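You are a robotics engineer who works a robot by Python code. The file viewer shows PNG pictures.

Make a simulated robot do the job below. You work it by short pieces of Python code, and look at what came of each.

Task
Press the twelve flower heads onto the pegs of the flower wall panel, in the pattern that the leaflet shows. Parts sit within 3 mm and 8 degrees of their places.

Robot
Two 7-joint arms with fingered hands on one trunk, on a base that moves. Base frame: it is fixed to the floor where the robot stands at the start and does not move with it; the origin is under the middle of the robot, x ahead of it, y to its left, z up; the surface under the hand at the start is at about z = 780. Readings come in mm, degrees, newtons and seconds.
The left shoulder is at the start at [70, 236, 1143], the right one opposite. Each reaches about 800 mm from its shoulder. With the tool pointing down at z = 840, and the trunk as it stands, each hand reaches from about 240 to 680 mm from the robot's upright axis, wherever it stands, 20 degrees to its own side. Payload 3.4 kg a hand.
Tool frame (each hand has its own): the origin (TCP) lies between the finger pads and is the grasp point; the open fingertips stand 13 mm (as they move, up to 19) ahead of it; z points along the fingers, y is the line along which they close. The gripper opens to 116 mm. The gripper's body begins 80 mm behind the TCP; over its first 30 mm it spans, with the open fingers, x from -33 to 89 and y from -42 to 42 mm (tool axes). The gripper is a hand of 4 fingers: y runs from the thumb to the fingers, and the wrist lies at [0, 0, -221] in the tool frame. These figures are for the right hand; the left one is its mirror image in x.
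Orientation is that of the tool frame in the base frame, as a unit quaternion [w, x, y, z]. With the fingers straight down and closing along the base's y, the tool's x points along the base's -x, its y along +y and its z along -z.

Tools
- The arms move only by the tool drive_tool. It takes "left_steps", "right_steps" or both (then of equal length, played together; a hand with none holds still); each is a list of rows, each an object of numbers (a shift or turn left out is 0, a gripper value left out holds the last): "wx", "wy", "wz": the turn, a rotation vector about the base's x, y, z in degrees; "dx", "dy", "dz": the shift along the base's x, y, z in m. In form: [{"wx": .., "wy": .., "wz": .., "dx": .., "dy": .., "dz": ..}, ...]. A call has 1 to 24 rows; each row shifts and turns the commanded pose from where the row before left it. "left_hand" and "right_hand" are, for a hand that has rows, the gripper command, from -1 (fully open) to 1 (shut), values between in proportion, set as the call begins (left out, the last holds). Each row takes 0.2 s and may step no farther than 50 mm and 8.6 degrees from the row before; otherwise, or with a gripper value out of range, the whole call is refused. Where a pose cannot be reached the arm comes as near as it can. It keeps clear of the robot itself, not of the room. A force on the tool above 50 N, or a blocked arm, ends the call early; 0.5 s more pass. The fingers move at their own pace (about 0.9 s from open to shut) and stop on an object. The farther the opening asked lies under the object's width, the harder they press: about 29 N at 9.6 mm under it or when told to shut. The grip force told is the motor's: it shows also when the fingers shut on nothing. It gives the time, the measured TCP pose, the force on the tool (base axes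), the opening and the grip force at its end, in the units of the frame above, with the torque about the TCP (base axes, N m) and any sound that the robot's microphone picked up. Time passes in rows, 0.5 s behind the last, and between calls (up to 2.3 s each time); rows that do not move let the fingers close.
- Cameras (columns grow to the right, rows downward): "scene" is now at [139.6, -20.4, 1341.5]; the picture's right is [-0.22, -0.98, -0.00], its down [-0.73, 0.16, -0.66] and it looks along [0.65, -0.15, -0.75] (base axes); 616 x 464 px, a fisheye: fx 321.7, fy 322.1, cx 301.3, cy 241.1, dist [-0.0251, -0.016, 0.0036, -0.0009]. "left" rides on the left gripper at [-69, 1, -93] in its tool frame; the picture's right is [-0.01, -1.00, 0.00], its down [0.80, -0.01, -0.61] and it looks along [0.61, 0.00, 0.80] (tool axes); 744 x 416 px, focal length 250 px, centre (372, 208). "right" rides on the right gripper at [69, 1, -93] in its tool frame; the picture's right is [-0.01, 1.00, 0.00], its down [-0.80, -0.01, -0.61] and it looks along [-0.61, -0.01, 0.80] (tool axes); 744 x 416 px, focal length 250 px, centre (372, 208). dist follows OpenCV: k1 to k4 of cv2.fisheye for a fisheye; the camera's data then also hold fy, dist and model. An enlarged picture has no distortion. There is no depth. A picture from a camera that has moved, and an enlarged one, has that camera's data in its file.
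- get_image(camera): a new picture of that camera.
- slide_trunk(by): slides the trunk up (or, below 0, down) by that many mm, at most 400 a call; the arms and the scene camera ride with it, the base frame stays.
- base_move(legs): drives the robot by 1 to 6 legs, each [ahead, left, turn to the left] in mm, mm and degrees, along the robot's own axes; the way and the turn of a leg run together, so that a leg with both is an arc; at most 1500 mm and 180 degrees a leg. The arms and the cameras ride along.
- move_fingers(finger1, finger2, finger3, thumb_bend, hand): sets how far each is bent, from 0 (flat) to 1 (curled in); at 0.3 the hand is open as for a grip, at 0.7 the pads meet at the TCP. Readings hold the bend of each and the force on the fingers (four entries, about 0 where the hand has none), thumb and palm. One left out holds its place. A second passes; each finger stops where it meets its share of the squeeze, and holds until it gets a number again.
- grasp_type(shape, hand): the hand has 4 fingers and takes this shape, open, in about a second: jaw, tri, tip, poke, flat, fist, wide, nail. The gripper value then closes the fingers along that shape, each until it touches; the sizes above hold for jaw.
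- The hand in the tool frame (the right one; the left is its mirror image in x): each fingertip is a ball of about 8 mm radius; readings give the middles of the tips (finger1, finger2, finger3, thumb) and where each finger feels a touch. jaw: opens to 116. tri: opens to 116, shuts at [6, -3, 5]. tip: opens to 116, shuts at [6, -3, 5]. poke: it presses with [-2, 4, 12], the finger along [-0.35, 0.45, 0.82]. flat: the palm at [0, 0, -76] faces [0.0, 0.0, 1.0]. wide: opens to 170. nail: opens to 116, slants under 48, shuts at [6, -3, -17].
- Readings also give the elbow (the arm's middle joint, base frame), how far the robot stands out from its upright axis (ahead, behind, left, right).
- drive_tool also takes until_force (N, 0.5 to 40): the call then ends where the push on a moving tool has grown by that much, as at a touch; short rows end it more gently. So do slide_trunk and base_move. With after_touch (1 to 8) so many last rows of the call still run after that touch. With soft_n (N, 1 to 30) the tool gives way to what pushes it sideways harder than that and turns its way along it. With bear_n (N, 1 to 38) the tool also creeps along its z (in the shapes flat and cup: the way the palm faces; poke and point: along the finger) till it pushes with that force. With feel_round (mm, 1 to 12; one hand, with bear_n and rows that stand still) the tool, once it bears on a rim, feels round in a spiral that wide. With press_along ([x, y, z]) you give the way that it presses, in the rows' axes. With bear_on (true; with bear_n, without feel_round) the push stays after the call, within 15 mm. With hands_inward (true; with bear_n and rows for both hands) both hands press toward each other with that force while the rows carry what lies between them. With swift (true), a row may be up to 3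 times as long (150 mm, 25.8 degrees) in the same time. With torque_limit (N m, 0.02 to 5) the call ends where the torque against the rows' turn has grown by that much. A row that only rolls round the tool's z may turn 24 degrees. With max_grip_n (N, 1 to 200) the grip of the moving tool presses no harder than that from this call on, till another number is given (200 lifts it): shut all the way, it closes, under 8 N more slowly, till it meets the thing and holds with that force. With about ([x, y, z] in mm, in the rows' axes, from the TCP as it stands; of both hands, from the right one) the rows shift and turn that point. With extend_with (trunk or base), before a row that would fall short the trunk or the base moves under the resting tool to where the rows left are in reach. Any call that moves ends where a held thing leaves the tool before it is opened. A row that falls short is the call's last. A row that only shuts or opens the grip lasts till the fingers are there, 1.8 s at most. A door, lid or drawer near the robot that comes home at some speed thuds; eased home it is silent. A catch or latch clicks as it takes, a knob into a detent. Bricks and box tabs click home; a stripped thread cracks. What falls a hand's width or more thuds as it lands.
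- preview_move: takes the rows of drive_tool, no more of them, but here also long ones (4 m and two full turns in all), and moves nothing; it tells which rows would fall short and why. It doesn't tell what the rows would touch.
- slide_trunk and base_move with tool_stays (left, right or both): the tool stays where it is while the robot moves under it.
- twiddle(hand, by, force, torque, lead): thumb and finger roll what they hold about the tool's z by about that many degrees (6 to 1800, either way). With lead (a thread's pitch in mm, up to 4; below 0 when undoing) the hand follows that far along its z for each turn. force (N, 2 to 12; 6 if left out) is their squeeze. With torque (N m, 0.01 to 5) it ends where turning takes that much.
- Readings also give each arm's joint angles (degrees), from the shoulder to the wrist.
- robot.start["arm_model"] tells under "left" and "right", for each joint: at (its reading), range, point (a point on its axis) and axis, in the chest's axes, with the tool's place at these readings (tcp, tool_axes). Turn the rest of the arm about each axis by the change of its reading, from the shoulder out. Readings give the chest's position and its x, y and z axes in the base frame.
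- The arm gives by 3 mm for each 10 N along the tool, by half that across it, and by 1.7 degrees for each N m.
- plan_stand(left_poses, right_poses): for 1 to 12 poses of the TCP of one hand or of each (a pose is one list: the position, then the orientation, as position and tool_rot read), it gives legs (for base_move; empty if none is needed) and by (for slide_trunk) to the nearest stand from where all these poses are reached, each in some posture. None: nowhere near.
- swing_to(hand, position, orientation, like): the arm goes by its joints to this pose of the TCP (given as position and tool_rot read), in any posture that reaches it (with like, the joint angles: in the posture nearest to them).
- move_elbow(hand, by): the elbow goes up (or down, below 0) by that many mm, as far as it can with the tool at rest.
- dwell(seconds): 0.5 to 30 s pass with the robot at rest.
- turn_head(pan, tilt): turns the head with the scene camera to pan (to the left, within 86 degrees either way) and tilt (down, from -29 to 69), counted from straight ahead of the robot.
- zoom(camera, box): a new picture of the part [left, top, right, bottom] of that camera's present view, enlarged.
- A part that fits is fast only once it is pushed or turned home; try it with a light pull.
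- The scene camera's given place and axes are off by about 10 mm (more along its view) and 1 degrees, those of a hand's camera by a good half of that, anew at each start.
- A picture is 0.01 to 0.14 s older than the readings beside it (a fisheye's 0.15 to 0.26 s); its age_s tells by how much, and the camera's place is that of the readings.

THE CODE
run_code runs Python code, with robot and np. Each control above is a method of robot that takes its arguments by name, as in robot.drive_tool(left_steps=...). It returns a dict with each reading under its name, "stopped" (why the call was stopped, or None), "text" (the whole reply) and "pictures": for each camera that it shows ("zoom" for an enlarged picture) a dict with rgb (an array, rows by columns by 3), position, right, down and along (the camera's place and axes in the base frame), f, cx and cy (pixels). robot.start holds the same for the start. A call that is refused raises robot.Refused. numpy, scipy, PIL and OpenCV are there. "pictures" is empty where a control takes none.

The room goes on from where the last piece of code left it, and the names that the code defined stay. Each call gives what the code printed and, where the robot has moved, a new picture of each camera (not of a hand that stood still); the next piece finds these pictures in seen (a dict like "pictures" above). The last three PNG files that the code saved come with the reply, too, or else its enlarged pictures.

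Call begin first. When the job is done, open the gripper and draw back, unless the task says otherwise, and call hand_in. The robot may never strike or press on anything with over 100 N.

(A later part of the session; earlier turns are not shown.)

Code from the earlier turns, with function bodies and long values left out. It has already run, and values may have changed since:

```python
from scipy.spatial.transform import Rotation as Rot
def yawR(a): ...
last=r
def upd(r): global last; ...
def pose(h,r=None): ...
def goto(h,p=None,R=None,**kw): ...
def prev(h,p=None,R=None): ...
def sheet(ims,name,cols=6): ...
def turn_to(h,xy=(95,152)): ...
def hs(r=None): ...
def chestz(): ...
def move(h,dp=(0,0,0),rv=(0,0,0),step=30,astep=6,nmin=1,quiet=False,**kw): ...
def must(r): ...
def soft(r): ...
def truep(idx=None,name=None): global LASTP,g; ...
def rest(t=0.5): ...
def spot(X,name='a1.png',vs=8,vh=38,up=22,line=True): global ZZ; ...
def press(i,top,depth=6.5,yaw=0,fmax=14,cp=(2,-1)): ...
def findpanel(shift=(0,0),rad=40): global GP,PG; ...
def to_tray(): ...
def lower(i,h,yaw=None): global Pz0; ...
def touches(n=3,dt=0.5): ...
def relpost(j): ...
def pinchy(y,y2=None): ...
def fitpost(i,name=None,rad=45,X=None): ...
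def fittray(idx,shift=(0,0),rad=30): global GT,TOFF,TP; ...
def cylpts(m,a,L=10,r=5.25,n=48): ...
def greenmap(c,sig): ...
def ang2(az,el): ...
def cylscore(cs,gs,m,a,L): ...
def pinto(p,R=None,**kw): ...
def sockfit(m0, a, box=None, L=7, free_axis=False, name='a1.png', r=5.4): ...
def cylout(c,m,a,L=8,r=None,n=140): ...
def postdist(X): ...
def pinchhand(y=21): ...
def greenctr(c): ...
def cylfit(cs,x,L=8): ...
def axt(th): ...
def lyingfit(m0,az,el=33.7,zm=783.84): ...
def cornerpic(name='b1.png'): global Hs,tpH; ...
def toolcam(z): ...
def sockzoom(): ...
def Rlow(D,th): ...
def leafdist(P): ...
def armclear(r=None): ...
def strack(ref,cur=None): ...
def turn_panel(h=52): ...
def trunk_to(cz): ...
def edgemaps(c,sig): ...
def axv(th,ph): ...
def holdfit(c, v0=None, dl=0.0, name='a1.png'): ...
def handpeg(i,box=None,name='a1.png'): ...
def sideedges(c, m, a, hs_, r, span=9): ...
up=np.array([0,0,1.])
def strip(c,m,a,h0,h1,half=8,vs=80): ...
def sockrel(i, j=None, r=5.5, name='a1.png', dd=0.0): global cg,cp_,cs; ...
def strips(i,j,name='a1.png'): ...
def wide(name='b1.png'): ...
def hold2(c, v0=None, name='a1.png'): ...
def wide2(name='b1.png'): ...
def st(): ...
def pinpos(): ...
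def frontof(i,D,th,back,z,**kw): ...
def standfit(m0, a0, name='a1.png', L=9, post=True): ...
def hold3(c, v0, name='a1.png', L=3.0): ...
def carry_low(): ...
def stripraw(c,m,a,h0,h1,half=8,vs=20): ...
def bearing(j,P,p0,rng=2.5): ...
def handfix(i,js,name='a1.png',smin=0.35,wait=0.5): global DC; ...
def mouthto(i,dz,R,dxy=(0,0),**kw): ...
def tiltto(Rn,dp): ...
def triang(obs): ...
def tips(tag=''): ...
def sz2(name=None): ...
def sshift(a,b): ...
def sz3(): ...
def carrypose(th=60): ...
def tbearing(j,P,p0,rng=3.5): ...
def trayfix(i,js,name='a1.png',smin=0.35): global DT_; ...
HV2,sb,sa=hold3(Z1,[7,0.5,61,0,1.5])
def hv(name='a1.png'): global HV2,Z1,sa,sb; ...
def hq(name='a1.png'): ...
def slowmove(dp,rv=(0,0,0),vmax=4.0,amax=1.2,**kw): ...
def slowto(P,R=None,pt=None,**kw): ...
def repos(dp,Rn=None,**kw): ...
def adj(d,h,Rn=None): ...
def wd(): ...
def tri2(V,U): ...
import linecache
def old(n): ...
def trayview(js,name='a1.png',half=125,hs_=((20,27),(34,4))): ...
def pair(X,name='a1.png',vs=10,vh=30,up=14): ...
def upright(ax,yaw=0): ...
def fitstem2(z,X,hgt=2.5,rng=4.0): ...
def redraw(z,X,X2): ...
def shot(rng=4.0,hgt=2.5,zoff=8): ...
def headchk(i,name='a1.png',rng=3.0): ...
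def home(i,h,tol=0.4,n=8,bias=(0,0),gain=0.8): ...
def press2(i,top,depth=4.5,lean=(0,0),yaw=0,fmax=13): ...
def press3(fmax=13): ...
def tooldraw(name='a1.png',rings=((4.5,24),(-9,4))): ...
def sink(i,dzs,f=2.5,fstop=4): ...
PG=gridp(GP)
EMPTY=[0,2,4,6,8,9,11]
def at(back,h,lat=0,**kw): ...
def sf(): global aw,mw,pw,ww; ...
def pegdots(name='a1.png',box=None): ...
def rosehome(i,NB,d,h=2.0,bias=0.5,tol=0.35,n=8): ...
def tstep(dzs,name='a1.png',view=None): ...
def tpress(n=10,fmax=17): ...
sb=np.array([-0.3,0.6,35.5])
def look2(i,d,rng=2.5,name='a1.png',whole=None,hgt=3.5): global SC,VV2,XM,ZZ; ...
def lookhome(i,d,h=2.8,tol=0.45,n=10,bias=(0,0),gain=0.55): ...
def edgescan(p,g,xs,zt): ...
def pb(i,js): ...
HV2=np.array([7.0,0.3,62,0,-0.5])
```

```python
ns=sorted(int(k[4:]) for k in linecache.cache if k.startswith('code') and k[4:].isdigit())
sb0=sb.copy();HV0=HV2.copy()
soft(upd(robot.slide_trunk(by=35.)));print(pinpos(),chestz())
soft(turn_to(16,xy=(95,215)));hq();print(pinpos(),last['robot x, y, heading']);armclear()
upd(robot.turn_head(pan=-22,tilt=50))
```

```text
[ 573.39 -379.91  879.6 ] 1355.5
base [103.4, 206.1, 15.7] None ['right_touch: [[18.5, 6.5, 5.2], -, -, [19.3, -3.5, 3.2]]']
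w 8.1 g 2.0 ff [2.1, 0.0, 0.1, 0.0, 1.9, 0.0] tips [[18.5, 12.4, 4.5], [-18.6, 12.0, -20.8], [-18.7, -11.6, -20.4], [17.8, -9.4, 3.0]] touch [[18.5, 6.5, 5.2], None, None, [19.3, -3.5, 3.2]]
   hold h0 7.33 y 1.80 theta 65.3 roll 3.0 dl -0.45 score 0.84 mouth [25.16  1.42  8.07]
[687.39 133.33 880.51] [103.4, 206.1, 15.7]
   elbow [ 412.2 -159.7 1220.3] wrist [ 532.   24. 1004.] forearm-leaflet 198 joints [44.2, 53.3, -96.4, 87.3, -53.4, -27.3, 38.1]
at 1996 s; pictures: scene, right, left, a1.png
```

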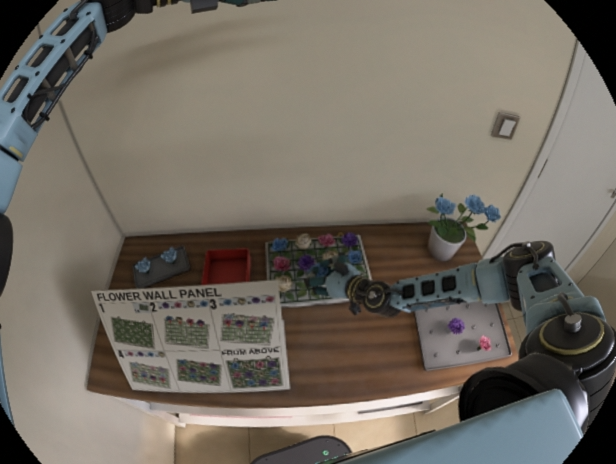

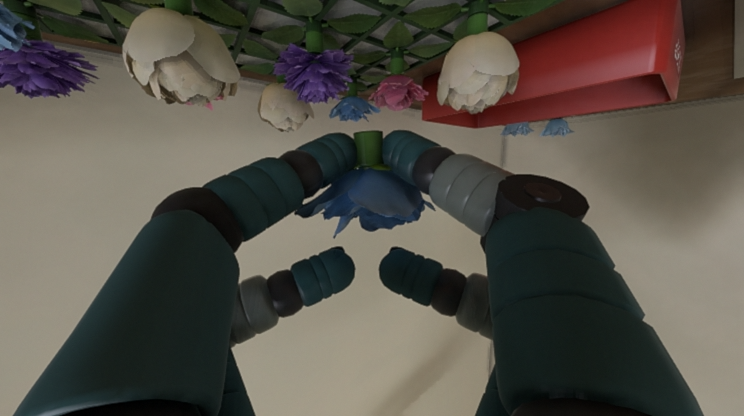

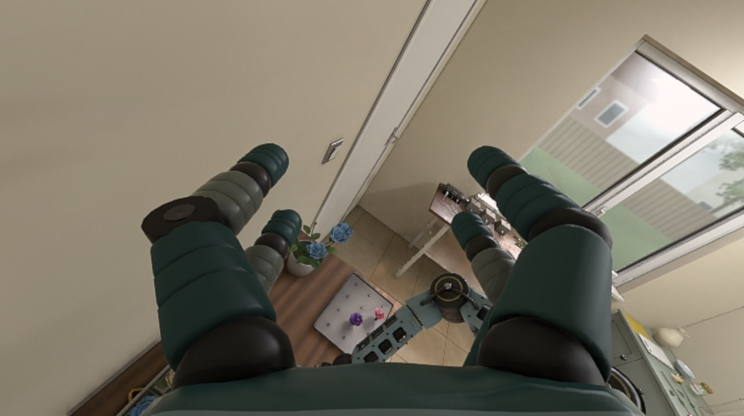

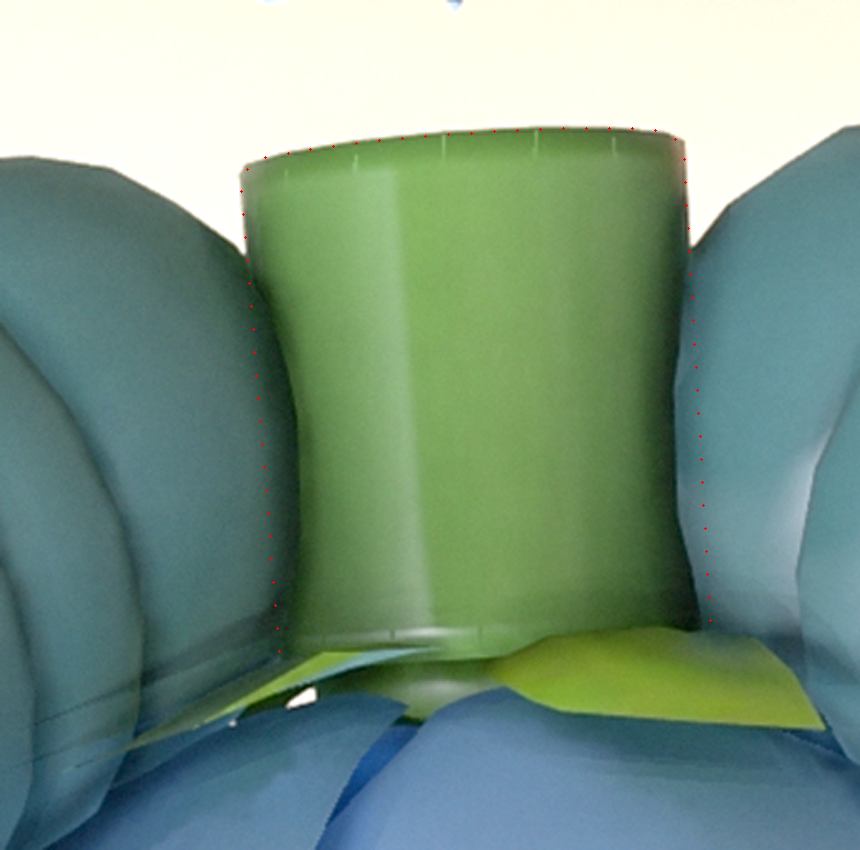

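```python
sb0=sb.copy();sa0=sa.copy();print(sb0,sa0)
i=9;DP=33;dv=ang2(DP,0);nv=np.cross(up,dv);DC=np.array([0.4,2,2.])
R0=Rlow(DP,65);a=R0.apply(sa0);R9=Rot.from_rotvec(np.cross(a,up)*0.8)*R0;print(R9.apply(sa0))
slowto(PG[i]-DC-3*dv+[0,0,58],R9,pt=sb0,vmax=3);hq()
soft(upd(robot.slide_trunk(by=-38.)));rest();hq('b1.png');sb=sb0.copy();armclear()
pegdots()
```

```text
[25.16  1.42  8.07] [-0.91  0.05 -0.42]
[-0.    0.01  1.  ]
w 8.0 g 2.0 ff [2.0, 0.0, 0.0, 0.0, 2.0, 0.0] tips [[18.5, 12.4, 4.5], [-18.6, 12.0, -20.8], [-18.7, -11.6, -20.4], [17.8, -9.4, 3.0]] touch [[18.5, 7.6, 6.0], None, None, [19.2, -4.0, 4.5]]
   hold h0 7.36 y 1.82 theta 65.5 roll 2.9 dl -0.78 score 0.84 mouth [25.06  1.44  8.36]
w 8.0 g 2.3 ff [2.1, 0.1, 0.0, 0.0, 2.0, 0.0] tips [[18.5, 12.4, 4.5], [-18.6, 12.0, -20.8], [-18.7, -11.6, -20.4], [17.8, -9.4, 3.0]] touch [[17.4, 7.0, 5.3], None, None, [18.7, -4.8, 4.2]]
   hold h0 7.40 y 1.81 theta 65.5 roll 2.9 dl -1.20 score 0.83 mouth [24.93  1.43  8.75]
   elbow [ 412.2 -141.3 1168. ] wrist [538.  38. 953.] forearm-leaflet 181 joints [41.8, 48.8, -93.5, 82.2, -58.1, -29.0, 44.2]
cam rel pinch [-83.1 -50.7   1.4]
at 2000 s; pictures: scene, right, left, b1.png, a1.png
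```

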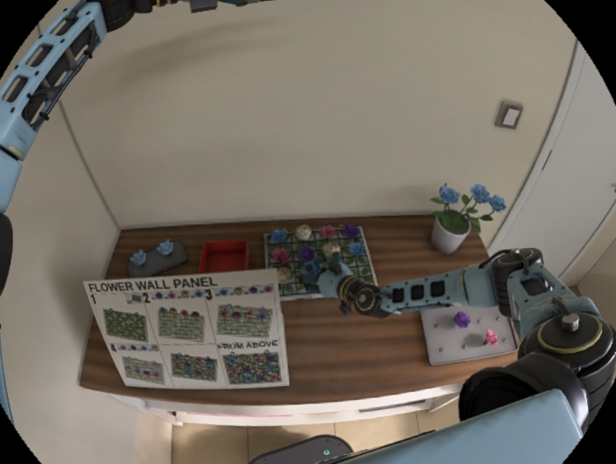

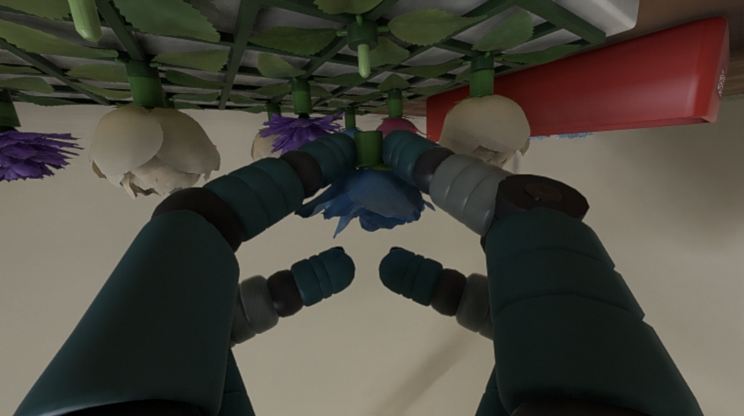

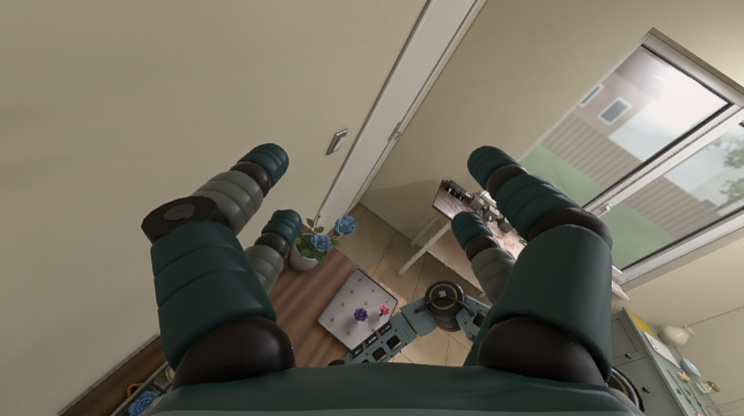

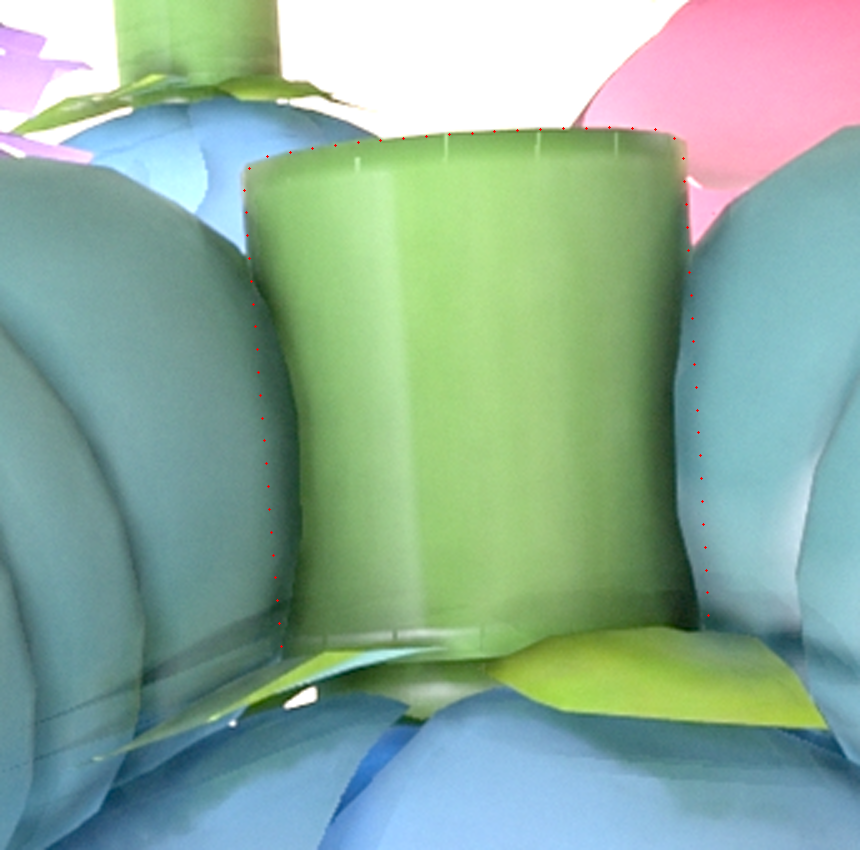

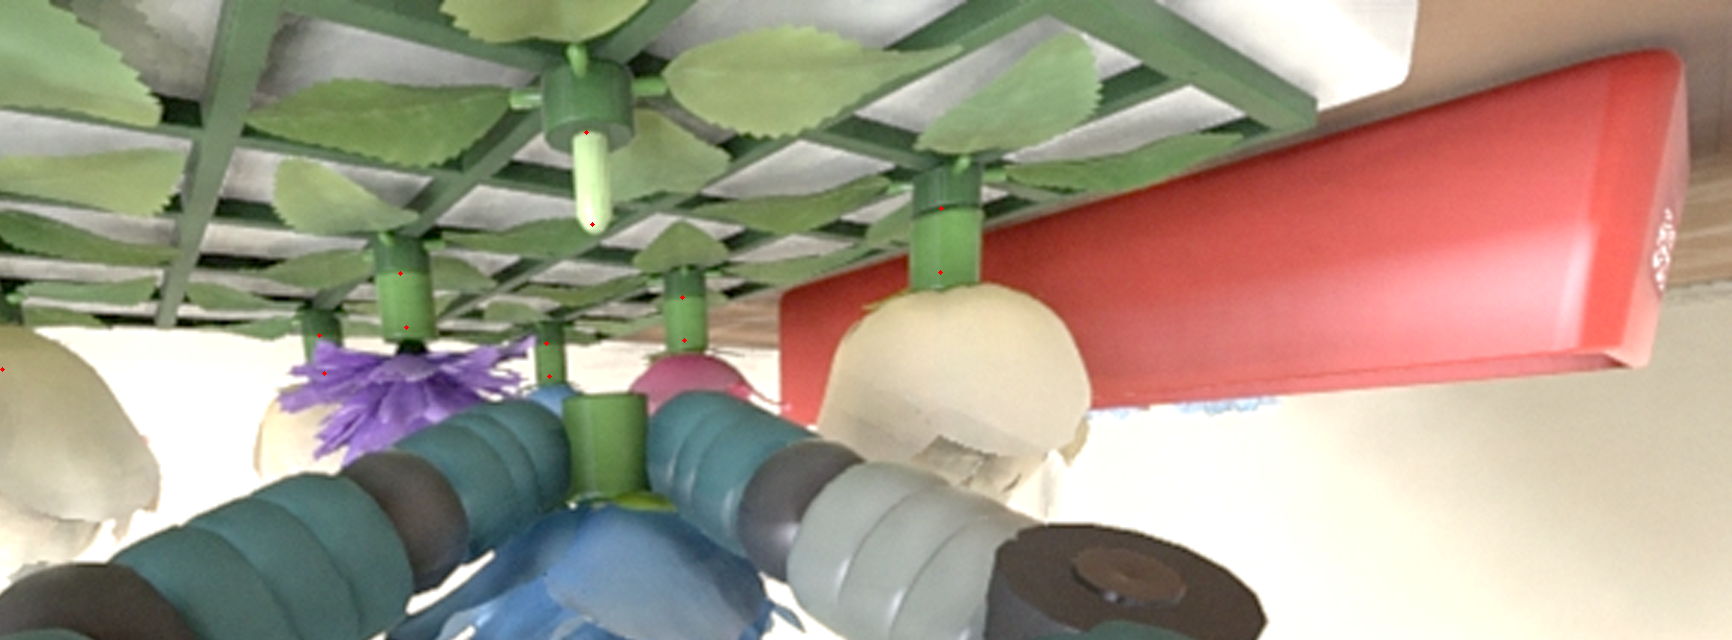

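```python
soft(upd(robot.slide_trunk(by=-11.)));NB=[8,4,5,6,10,0,1]
sb=np.array([25.06,1.43,8.36])
d=handfix(9,NB,name='b1.png');d=handfix(9,NB,name='b1.png',wait=0)
```

```text
   bearings [(9, 0.48, 0.82), (8, 0.6, 0.98), (4, 0.7, 0.86), (5, 0.5, 0.73), (6, 0.4, 0.83), (10, 0.26, 0.79), (0, 0.78, 0.68), (1, 0.64, 0.95)] res [-0.    0.01 -0.03  0.04  0.01 -0.01 -0.03 -0.  ] e [ 0.3  -0.17 -0.18] tops [0.8, None, None, None, None, 0.45, None, None]
   MOUTH rel tip [-1.48 -1.01  8.32] along -1.78 left -0.07 DC [0.8  1.68 1.2 ]
   bearings [(9, -0.02, 0.86), (8, 0.06, 1.0), (4, 0.18, 0.9), (5, 0.1, 0.75), (6, 0.12, 0.84), (10, 0.02, 0.74), (0, 0.3, 0.57), (1, 0.24, 0.95)] res [-0.    0.02 -0.02  0.    0.01 -0.   -0.03 -0.  ] e [-0.12  0.17 -0.18] tops [-0.0, None, None, None, None, 2.9, None, None]
   MOUTH rel tip [-1.5  -1.    8.32] along -1.80 left -0.04 DC [0.78 1.69 1.2 ]
at 2002 s; pictures: scene, right, left, b1.png
```

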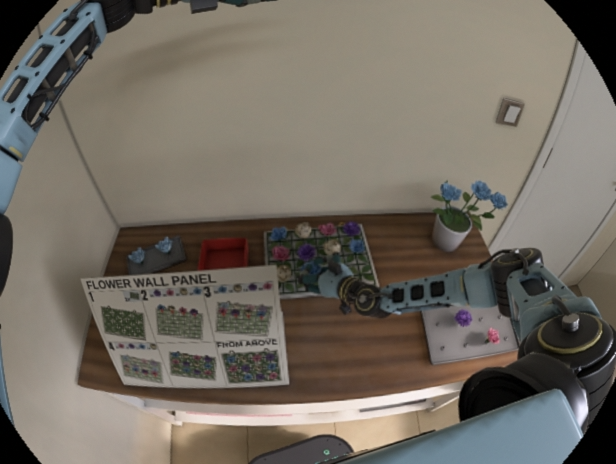

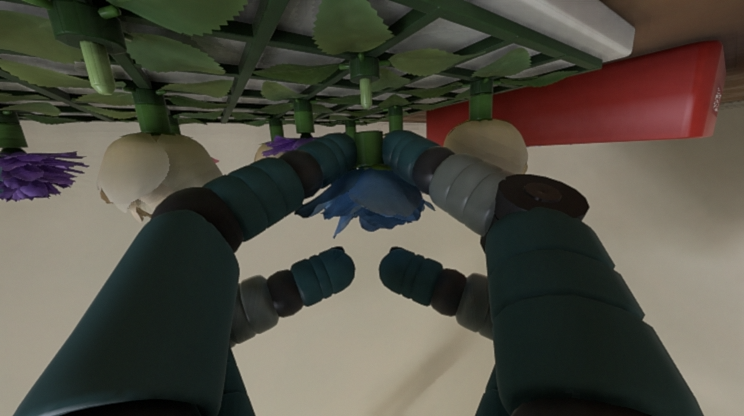

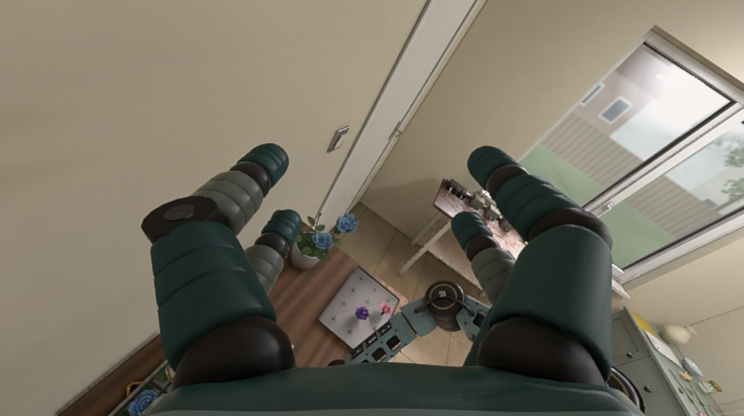

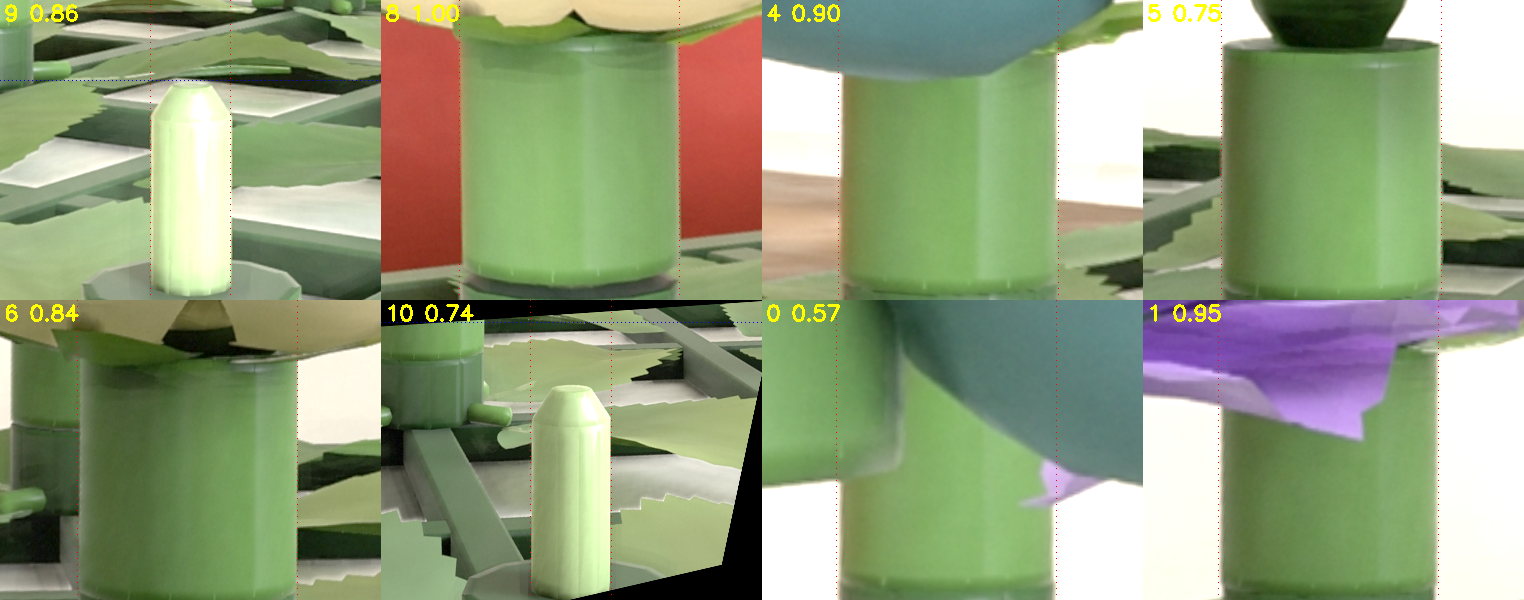

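```python
d=rosehome(9,NB,d,bias=1.2);hq();sb=np.array([25.06,1.43,8.36]);wide('c1.png')
```

```text
bearings [(9, -0.18, 0.88), (8, 0.3, 1.0), (4, 0.1, 0.63), (5, -0.3, 0.88), (6, -0.6, 0.94), (10, -0.78, 0.71), (1, -0.26, 0.96)] res [-0.    0.01 -0.02  0.01 -0.01  0.01 -0.  ] e [ 0.63  0.79 -0.16] tops [1.0, None, None, None, None, -0.7, None]
   MOUTH rel tip [-0.28  0.75  1.68] along 0.16 left 0.79 DC [1.5  2.35 0.2 ]
   bearings [(9, 0.48, 0.9), (8, 0.46, 1.0), (4, 0.8, 0.59), (5, 0.76, 0.88), (6, 0.8, 0.94), (10, 0.62, 0.65), (1, 0.96, 0.95)] res [ 0.01  0.03 -0.06 -0.01  0.01 -0.    0.01] e [-0.17 -0.35 -0.29] tops [1.2, None, None, None, None, -0.95, None]
   MOUTH rel tip [1.25 0.56 1.13] along 1.35 left -0.18 DC [ 1.48  1.76 -1.  ]
w 8.0 g 1.9 ff [2.1, 0.0, 0.0, 0.1, 2.1, 0.0] tips [[18.5, 12.4, 4.5], [-18.6, 12.0, -20.8], [-18.7, -11.6, -20.4], [17.8, -9.4, 3.0]] touch [[18.0, 7.7, 5.2], None, None, [18.3, -3.5, 3.7]]
   hold h0 7.29 y 1.78 theta 65.8 roll 2.8 dl 0.52 score 0.80 mouth [25.55  1.42  7.1 ]
at 2005 s; pictures: scene, right, b1.png, a1.png, c1.png
```

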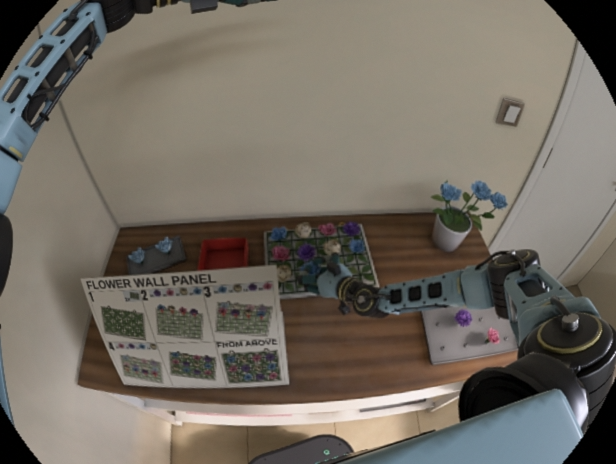

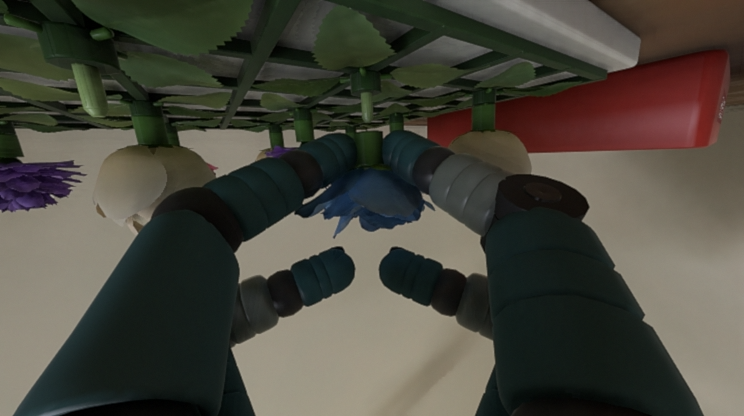

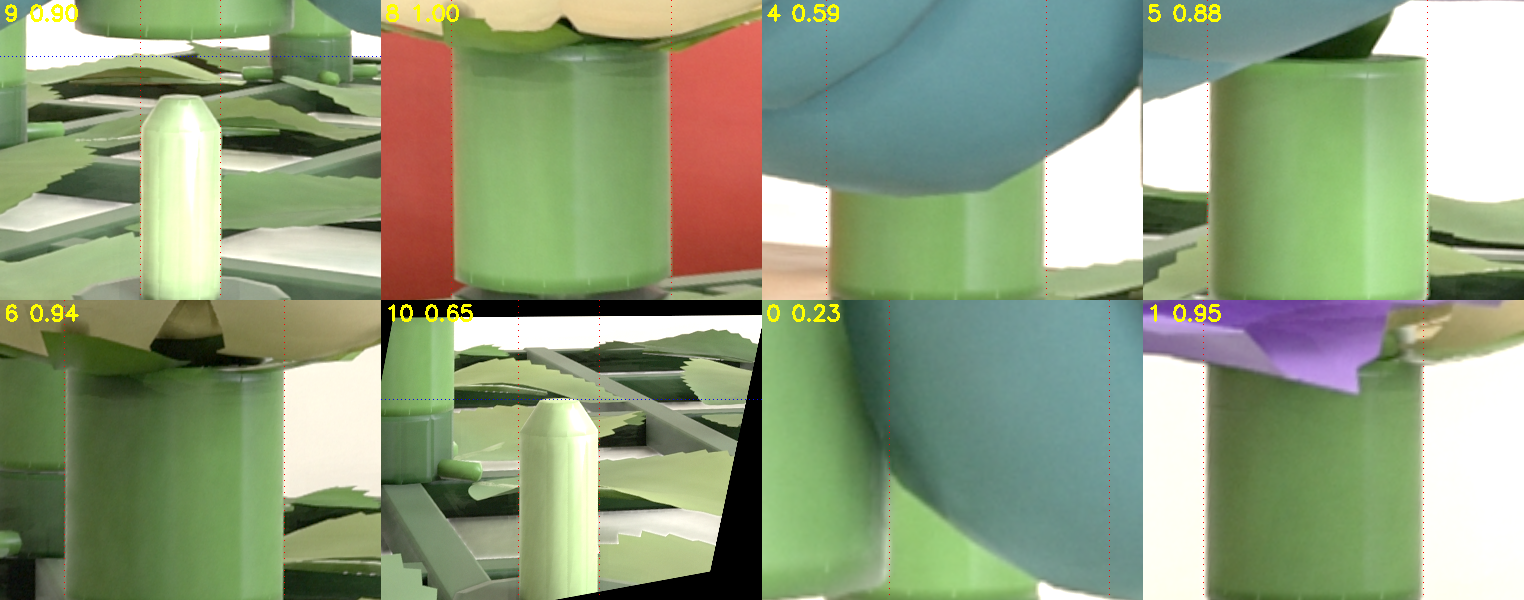

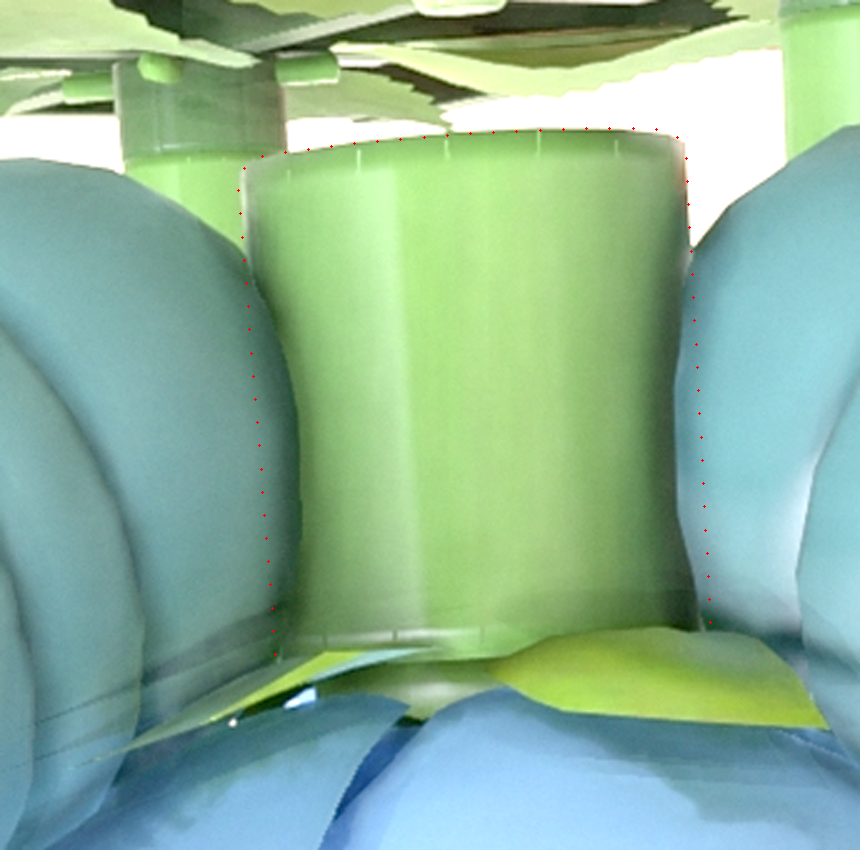

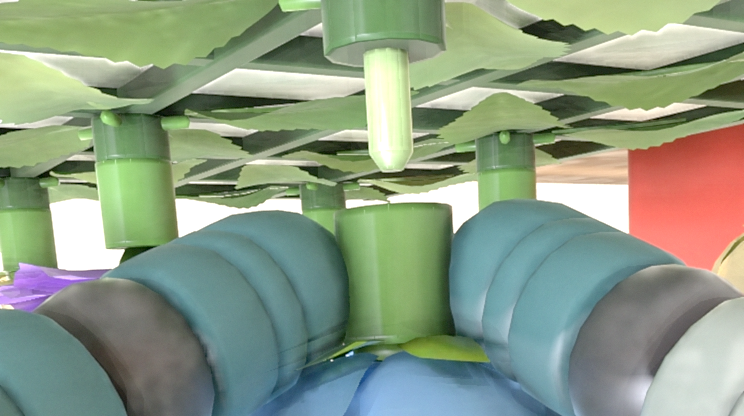

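```python
DC[2]=1.0
tstep([-2.8,-1.2,-1.2,-1.2]);hq('b1.png');sb=np.array([25.06,1.43,8.36])
```

```text
-2.8 [2.1, 0.0, 0.0, 0.1, 2.0, 0.1] [0.12, -0.07, -0.22] [[17.4, 6.8, 4.8], None, None, [18.8, -4.3, 4.4]] []
-1.2 [2.1, 0.1, 0.0, 0.0, 2.2, 0.0] [0.2, -0.55, 0.02] [[18.2, 7.1, 4.7], None, None, [19.3, -2.8, 4.5]] []
-1.2 [2.2, 0.0, 0.0, 0.0, 2.1, 0.1] [-0.04, -0.32, 0.55] [[18.4, 6.6, 5.5], None, None, [19.4, -3.6, 4.3]] []
-1.2 [2.0, 0.0, 0.0, 0.1, 2.2, 0.0] [-0.07, -0.27, 1.88] [[17.5, 5.9, 5.1], None, None, [19.0, -3.1, 3.9]] []
w 7.9 g 2.4 ff [2.0, 0.0, 0.0, 0.1, 2.2, 0.0] tips [[18.5, 12.4, 4.5], [-18.6, 12.0, -20.8], [-18.7, -11.6, -20.4], [17.8, -9.4, 3.0]] touch [[17.5, 5.9, 5.1], None, None, [19.0, -3.1, 3.9]]
   hold h0 6.71 y 2.01 theta 63.7 roll 3.4 dl -4.70 score 0.52 mouth [22.63  1.62 11.78]
at 2011 s; pictures: scene, right, left, a1.png, b1.png
```

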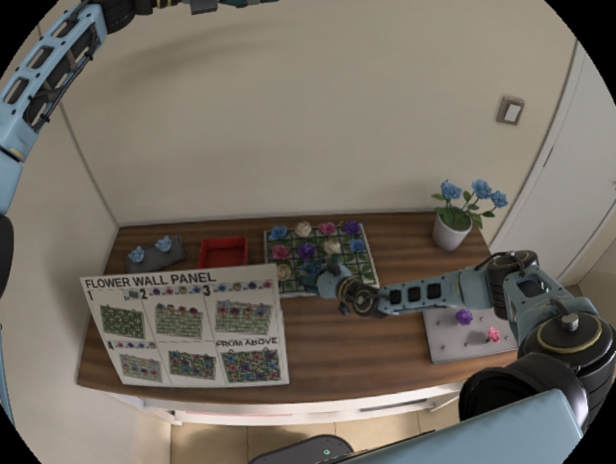

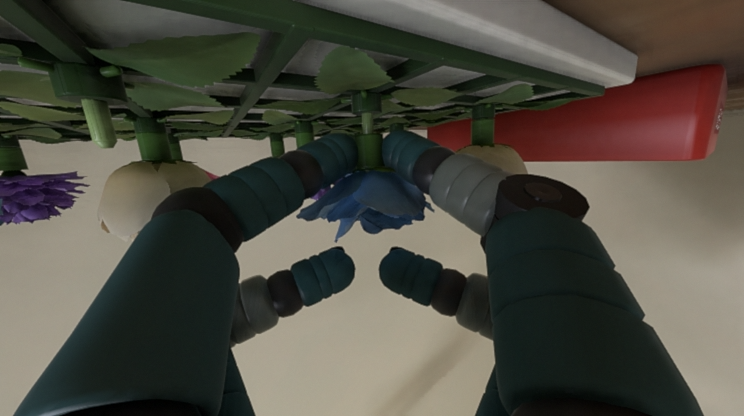

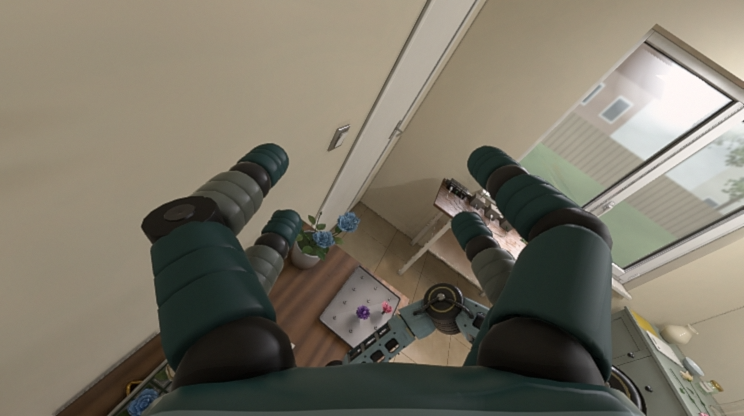

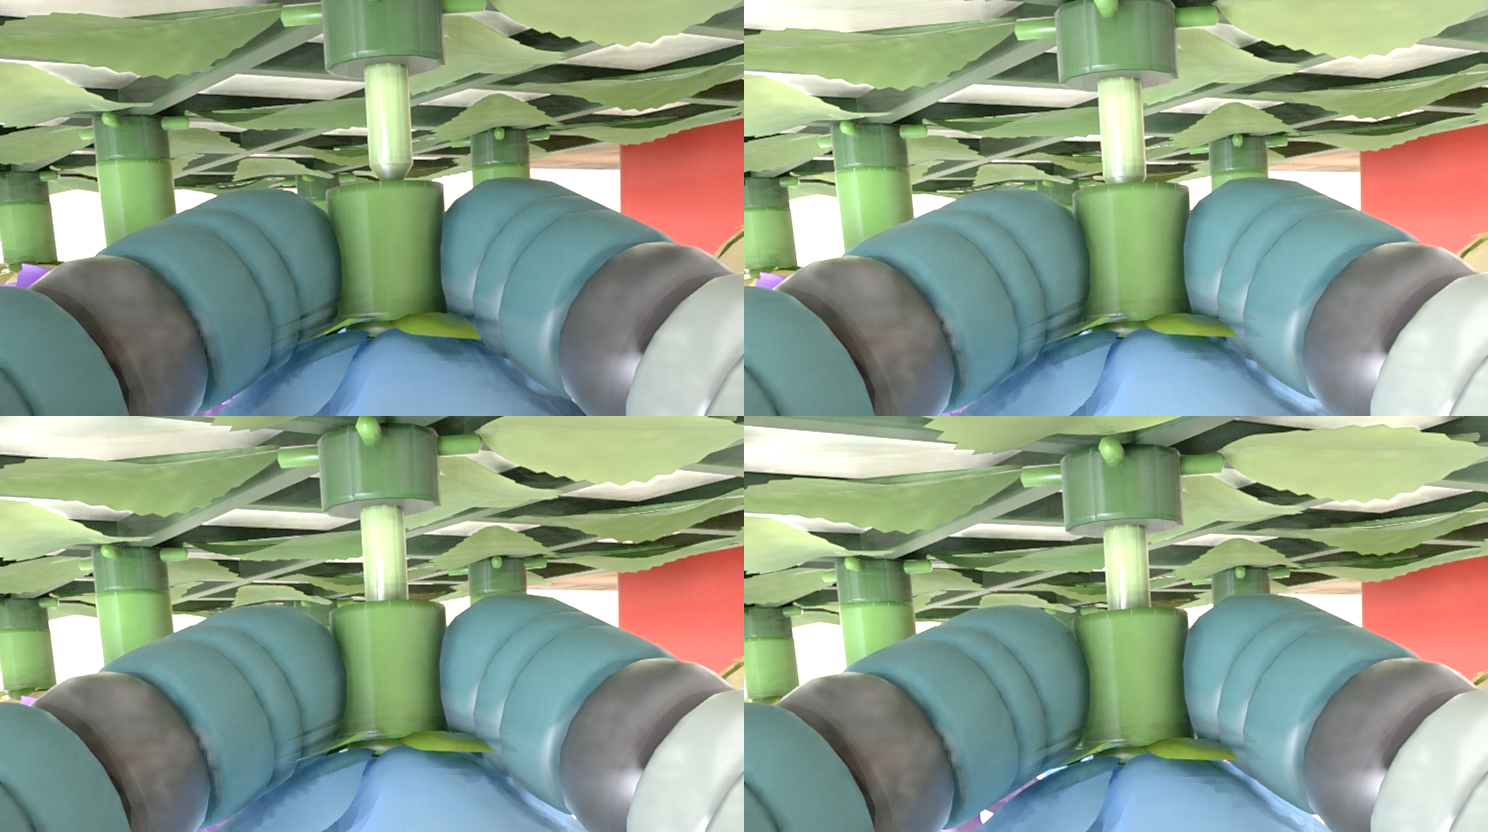

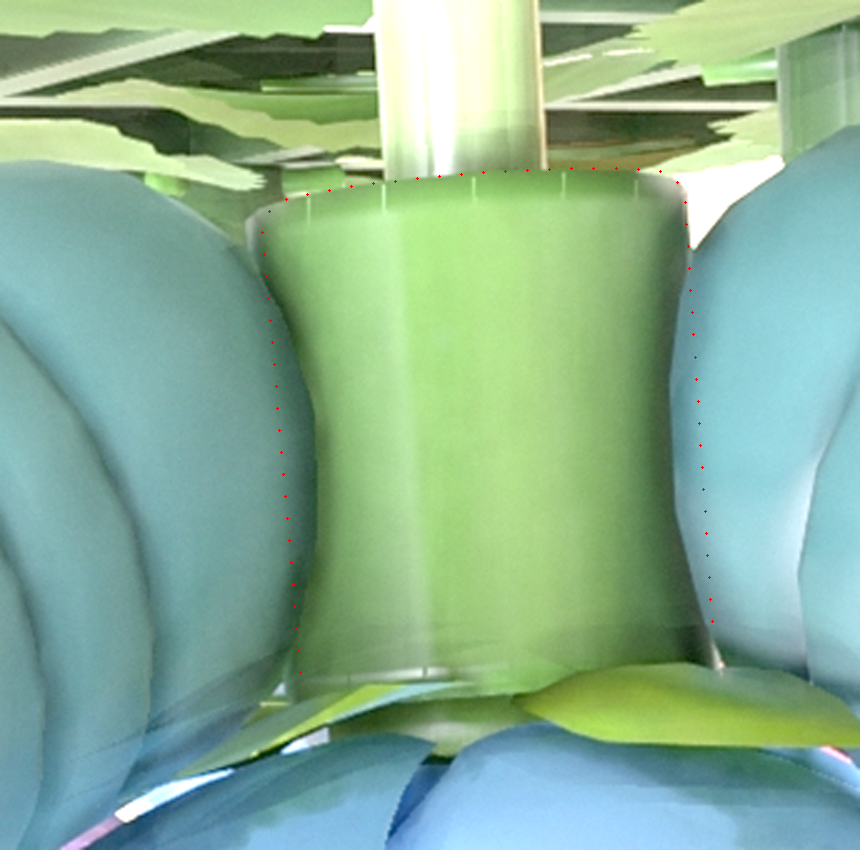

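```python
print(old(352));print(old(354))
ims=[wide2(None)]
pinchy(16);ims.append(wide2(None))
soft(upd(robot.slide_trunk(by=3.)));pinchy(21);ims.append(wide2(None))
r=slowmove(-20*dv,vmax=2.5,until_force=2);hs();print(r['stopped']);ims.append(wide2(None))
sheet(ims,'a1.png',2)
```

```text
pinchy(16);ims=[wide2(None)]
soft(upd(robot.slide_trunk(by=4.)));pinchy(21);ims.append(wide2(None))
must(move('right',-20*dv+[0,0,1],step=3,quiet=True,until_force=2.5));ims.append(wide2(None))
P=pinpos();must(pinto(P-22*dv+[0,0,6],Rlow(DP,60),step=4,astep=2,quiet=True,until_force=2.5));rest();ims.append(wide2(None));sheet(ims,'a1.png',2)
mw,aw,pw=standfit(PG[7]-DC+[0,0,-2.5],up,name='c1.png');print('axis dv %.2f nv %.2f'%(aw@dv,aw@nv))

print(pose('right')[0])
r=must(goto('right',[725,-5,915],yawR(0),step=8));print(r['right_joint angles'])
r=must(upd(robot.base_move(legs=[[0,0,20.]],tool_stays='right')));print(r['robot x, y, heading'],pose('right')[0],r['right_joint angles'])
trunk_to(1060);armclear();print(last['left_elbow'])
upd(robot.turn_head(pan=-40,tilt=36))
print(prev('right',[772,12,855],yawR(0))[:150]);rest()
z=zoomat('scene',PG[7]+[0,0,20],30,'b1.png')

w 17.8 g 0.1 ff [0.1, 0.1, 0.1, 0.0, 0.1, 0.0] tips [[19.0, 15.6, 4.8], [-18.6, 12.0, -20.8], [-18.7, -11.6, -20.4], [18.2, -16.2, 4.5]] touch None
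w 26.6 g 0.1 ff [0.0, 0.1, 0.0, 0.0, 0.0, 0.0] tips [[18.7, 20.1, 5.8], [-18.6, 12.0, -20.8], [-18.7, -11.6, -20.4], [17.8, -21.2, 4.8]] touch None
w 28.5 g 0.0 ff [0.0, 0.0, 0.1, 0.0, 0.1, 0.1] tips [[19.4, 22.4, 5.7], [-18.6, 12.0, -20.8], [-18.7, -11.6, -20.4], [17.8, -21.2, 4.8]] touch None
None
at 2017 s; pictures: scene, right, a1.png
```

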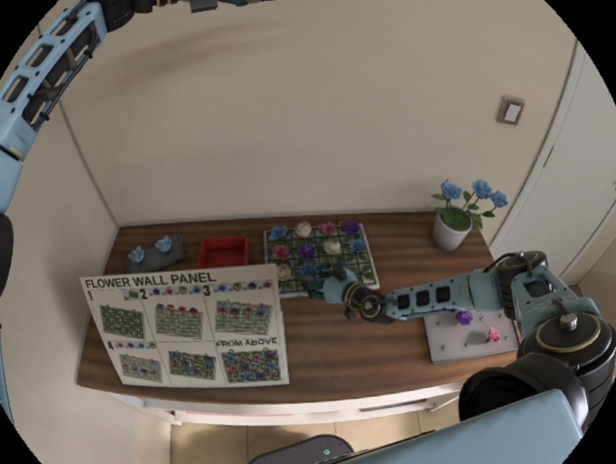

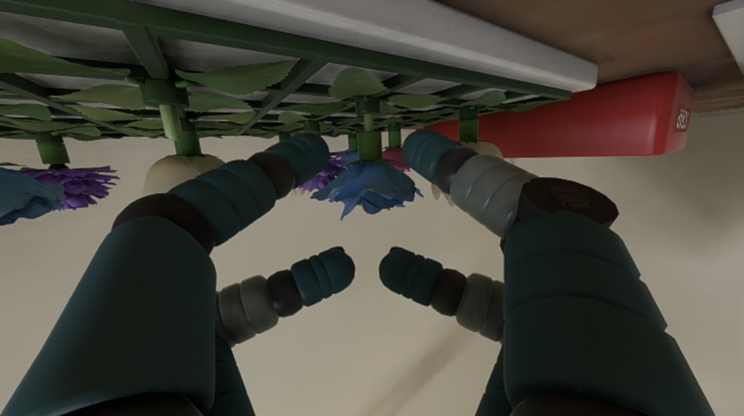

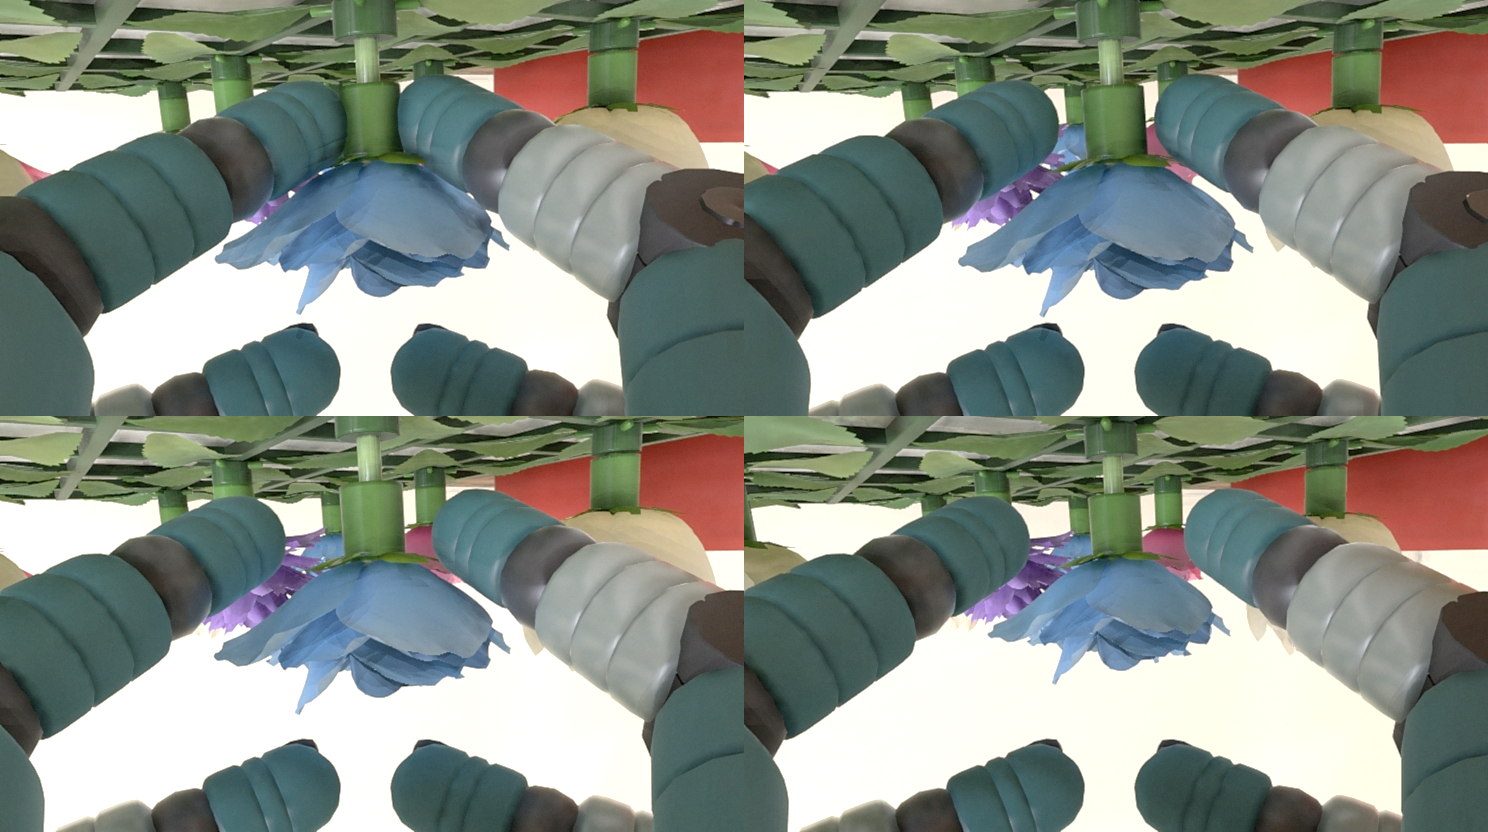

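```python
P=pinpos();must(pinto(P-22*dv+[0,0,6],Rlow(DP,60),step=4,astep=2,quiet=True,until_force=2.5));rest()
mw,aw,pw=standfit(PG[9]-DC+[0,0,-2.6],up,name='c1.png');print('axis',aw,'dv %.2f nv %.2f'%(aw@dv,aw@nv))
must(move('right',(0,0,70),step=6,quiet=True,until_force=2.5))
print(pose('right')[0],chestz(),pose('left')[0])
print(prev('right',[670,110,915],yawR(0))[:200])
```

```text
stand v [-1.21 -1.23 -0.82  1.41 12.74] score 0.57 mouth [699.74 149.27 808.41] axis [0.2  0.1  0.98] pinch-mouth [-31.48 -22.98  15.32]
axis [0.2  0.1  0.98] dv 0.22 nv -0.02
[672.1 130.3 913.4] 1303.6 [ 698.2  192.1 1500.6]
every row is in reach
right fingertips at the last pose, as now bent (base frame): [[651.0, 131.0, 908.0], [689.0, 121.0, 935.0], [689.0, 97.0, 934.0], [652.0, 88.0, 910.0]]
at 2022 s; pictures: scene, right, c1.png
```

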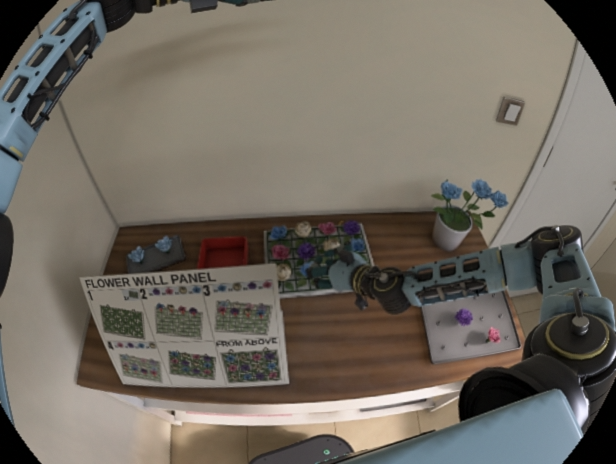

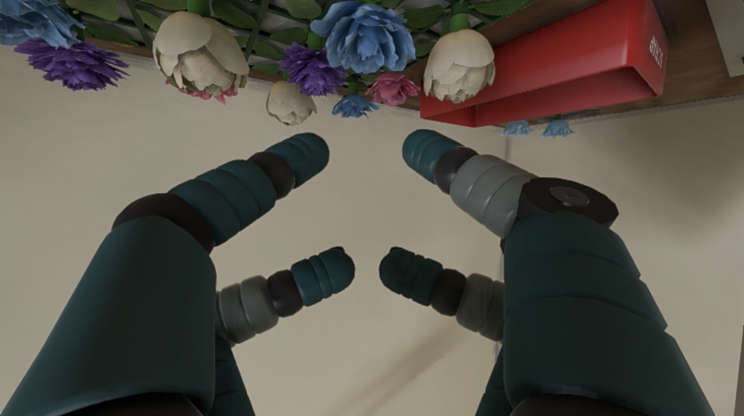

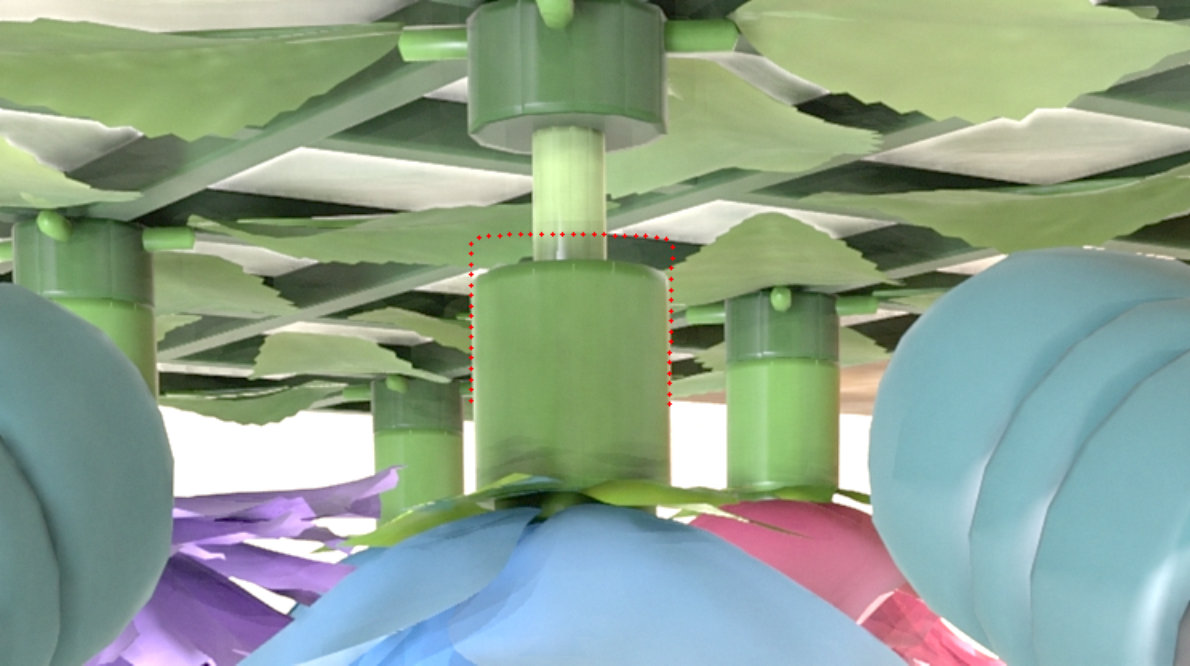

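```python
r=must(goto('right',[680,120,925],yawR(0),step=12,astep=5,quiet=True));armclear()
trunk_to(1070);armclear();print(last['left_elbow'])
upd(robot.turn_head(pan=-22,tilt=38))
must(goto('right',[690,140,905],yawR(0),step=12,quiet=True));rest()
tp=truep(name='b1.png');print(tp[0]-pose('right')[0])
print(prev('right',[701,153,850],yawR(0))[:150])
spot(PG[9],'a1.png',vs=6,vh=50,up=30)
```

```text
elbow [ 491.   -89.  1261.3] wrist [ 681.  121. 1146.] forearm-leaflet 176 joints [81.2, 40.9, -105.3, 78.2, 87.7, -67.8, -35.4]
chest 1072.0 left [ 698.7  192.4 1267.1]
   elbow [ 483.6 -112.2 1124.2] wrist [ 681.  119. 1147.] forearm-leaflet 177 joints [104.8, 45.4, -97.6, 85.1, 100.1, -93.6, -34.7]
[360.4, 509.4, 1153.1]
bars off [-0.02 -2.6  -0.87] score 0.60 n 200
[-0.23  1.82  0.12]
every row is in reach
right fingertips at the last pose, as now bent (base frame): [[682.0, 176.0, 843.0], [720.0, 166.0, 871.0], [720.0, 142.0, 870.0
at 2032 s; pictures: scene, right, left, b1.png, a1.png
```

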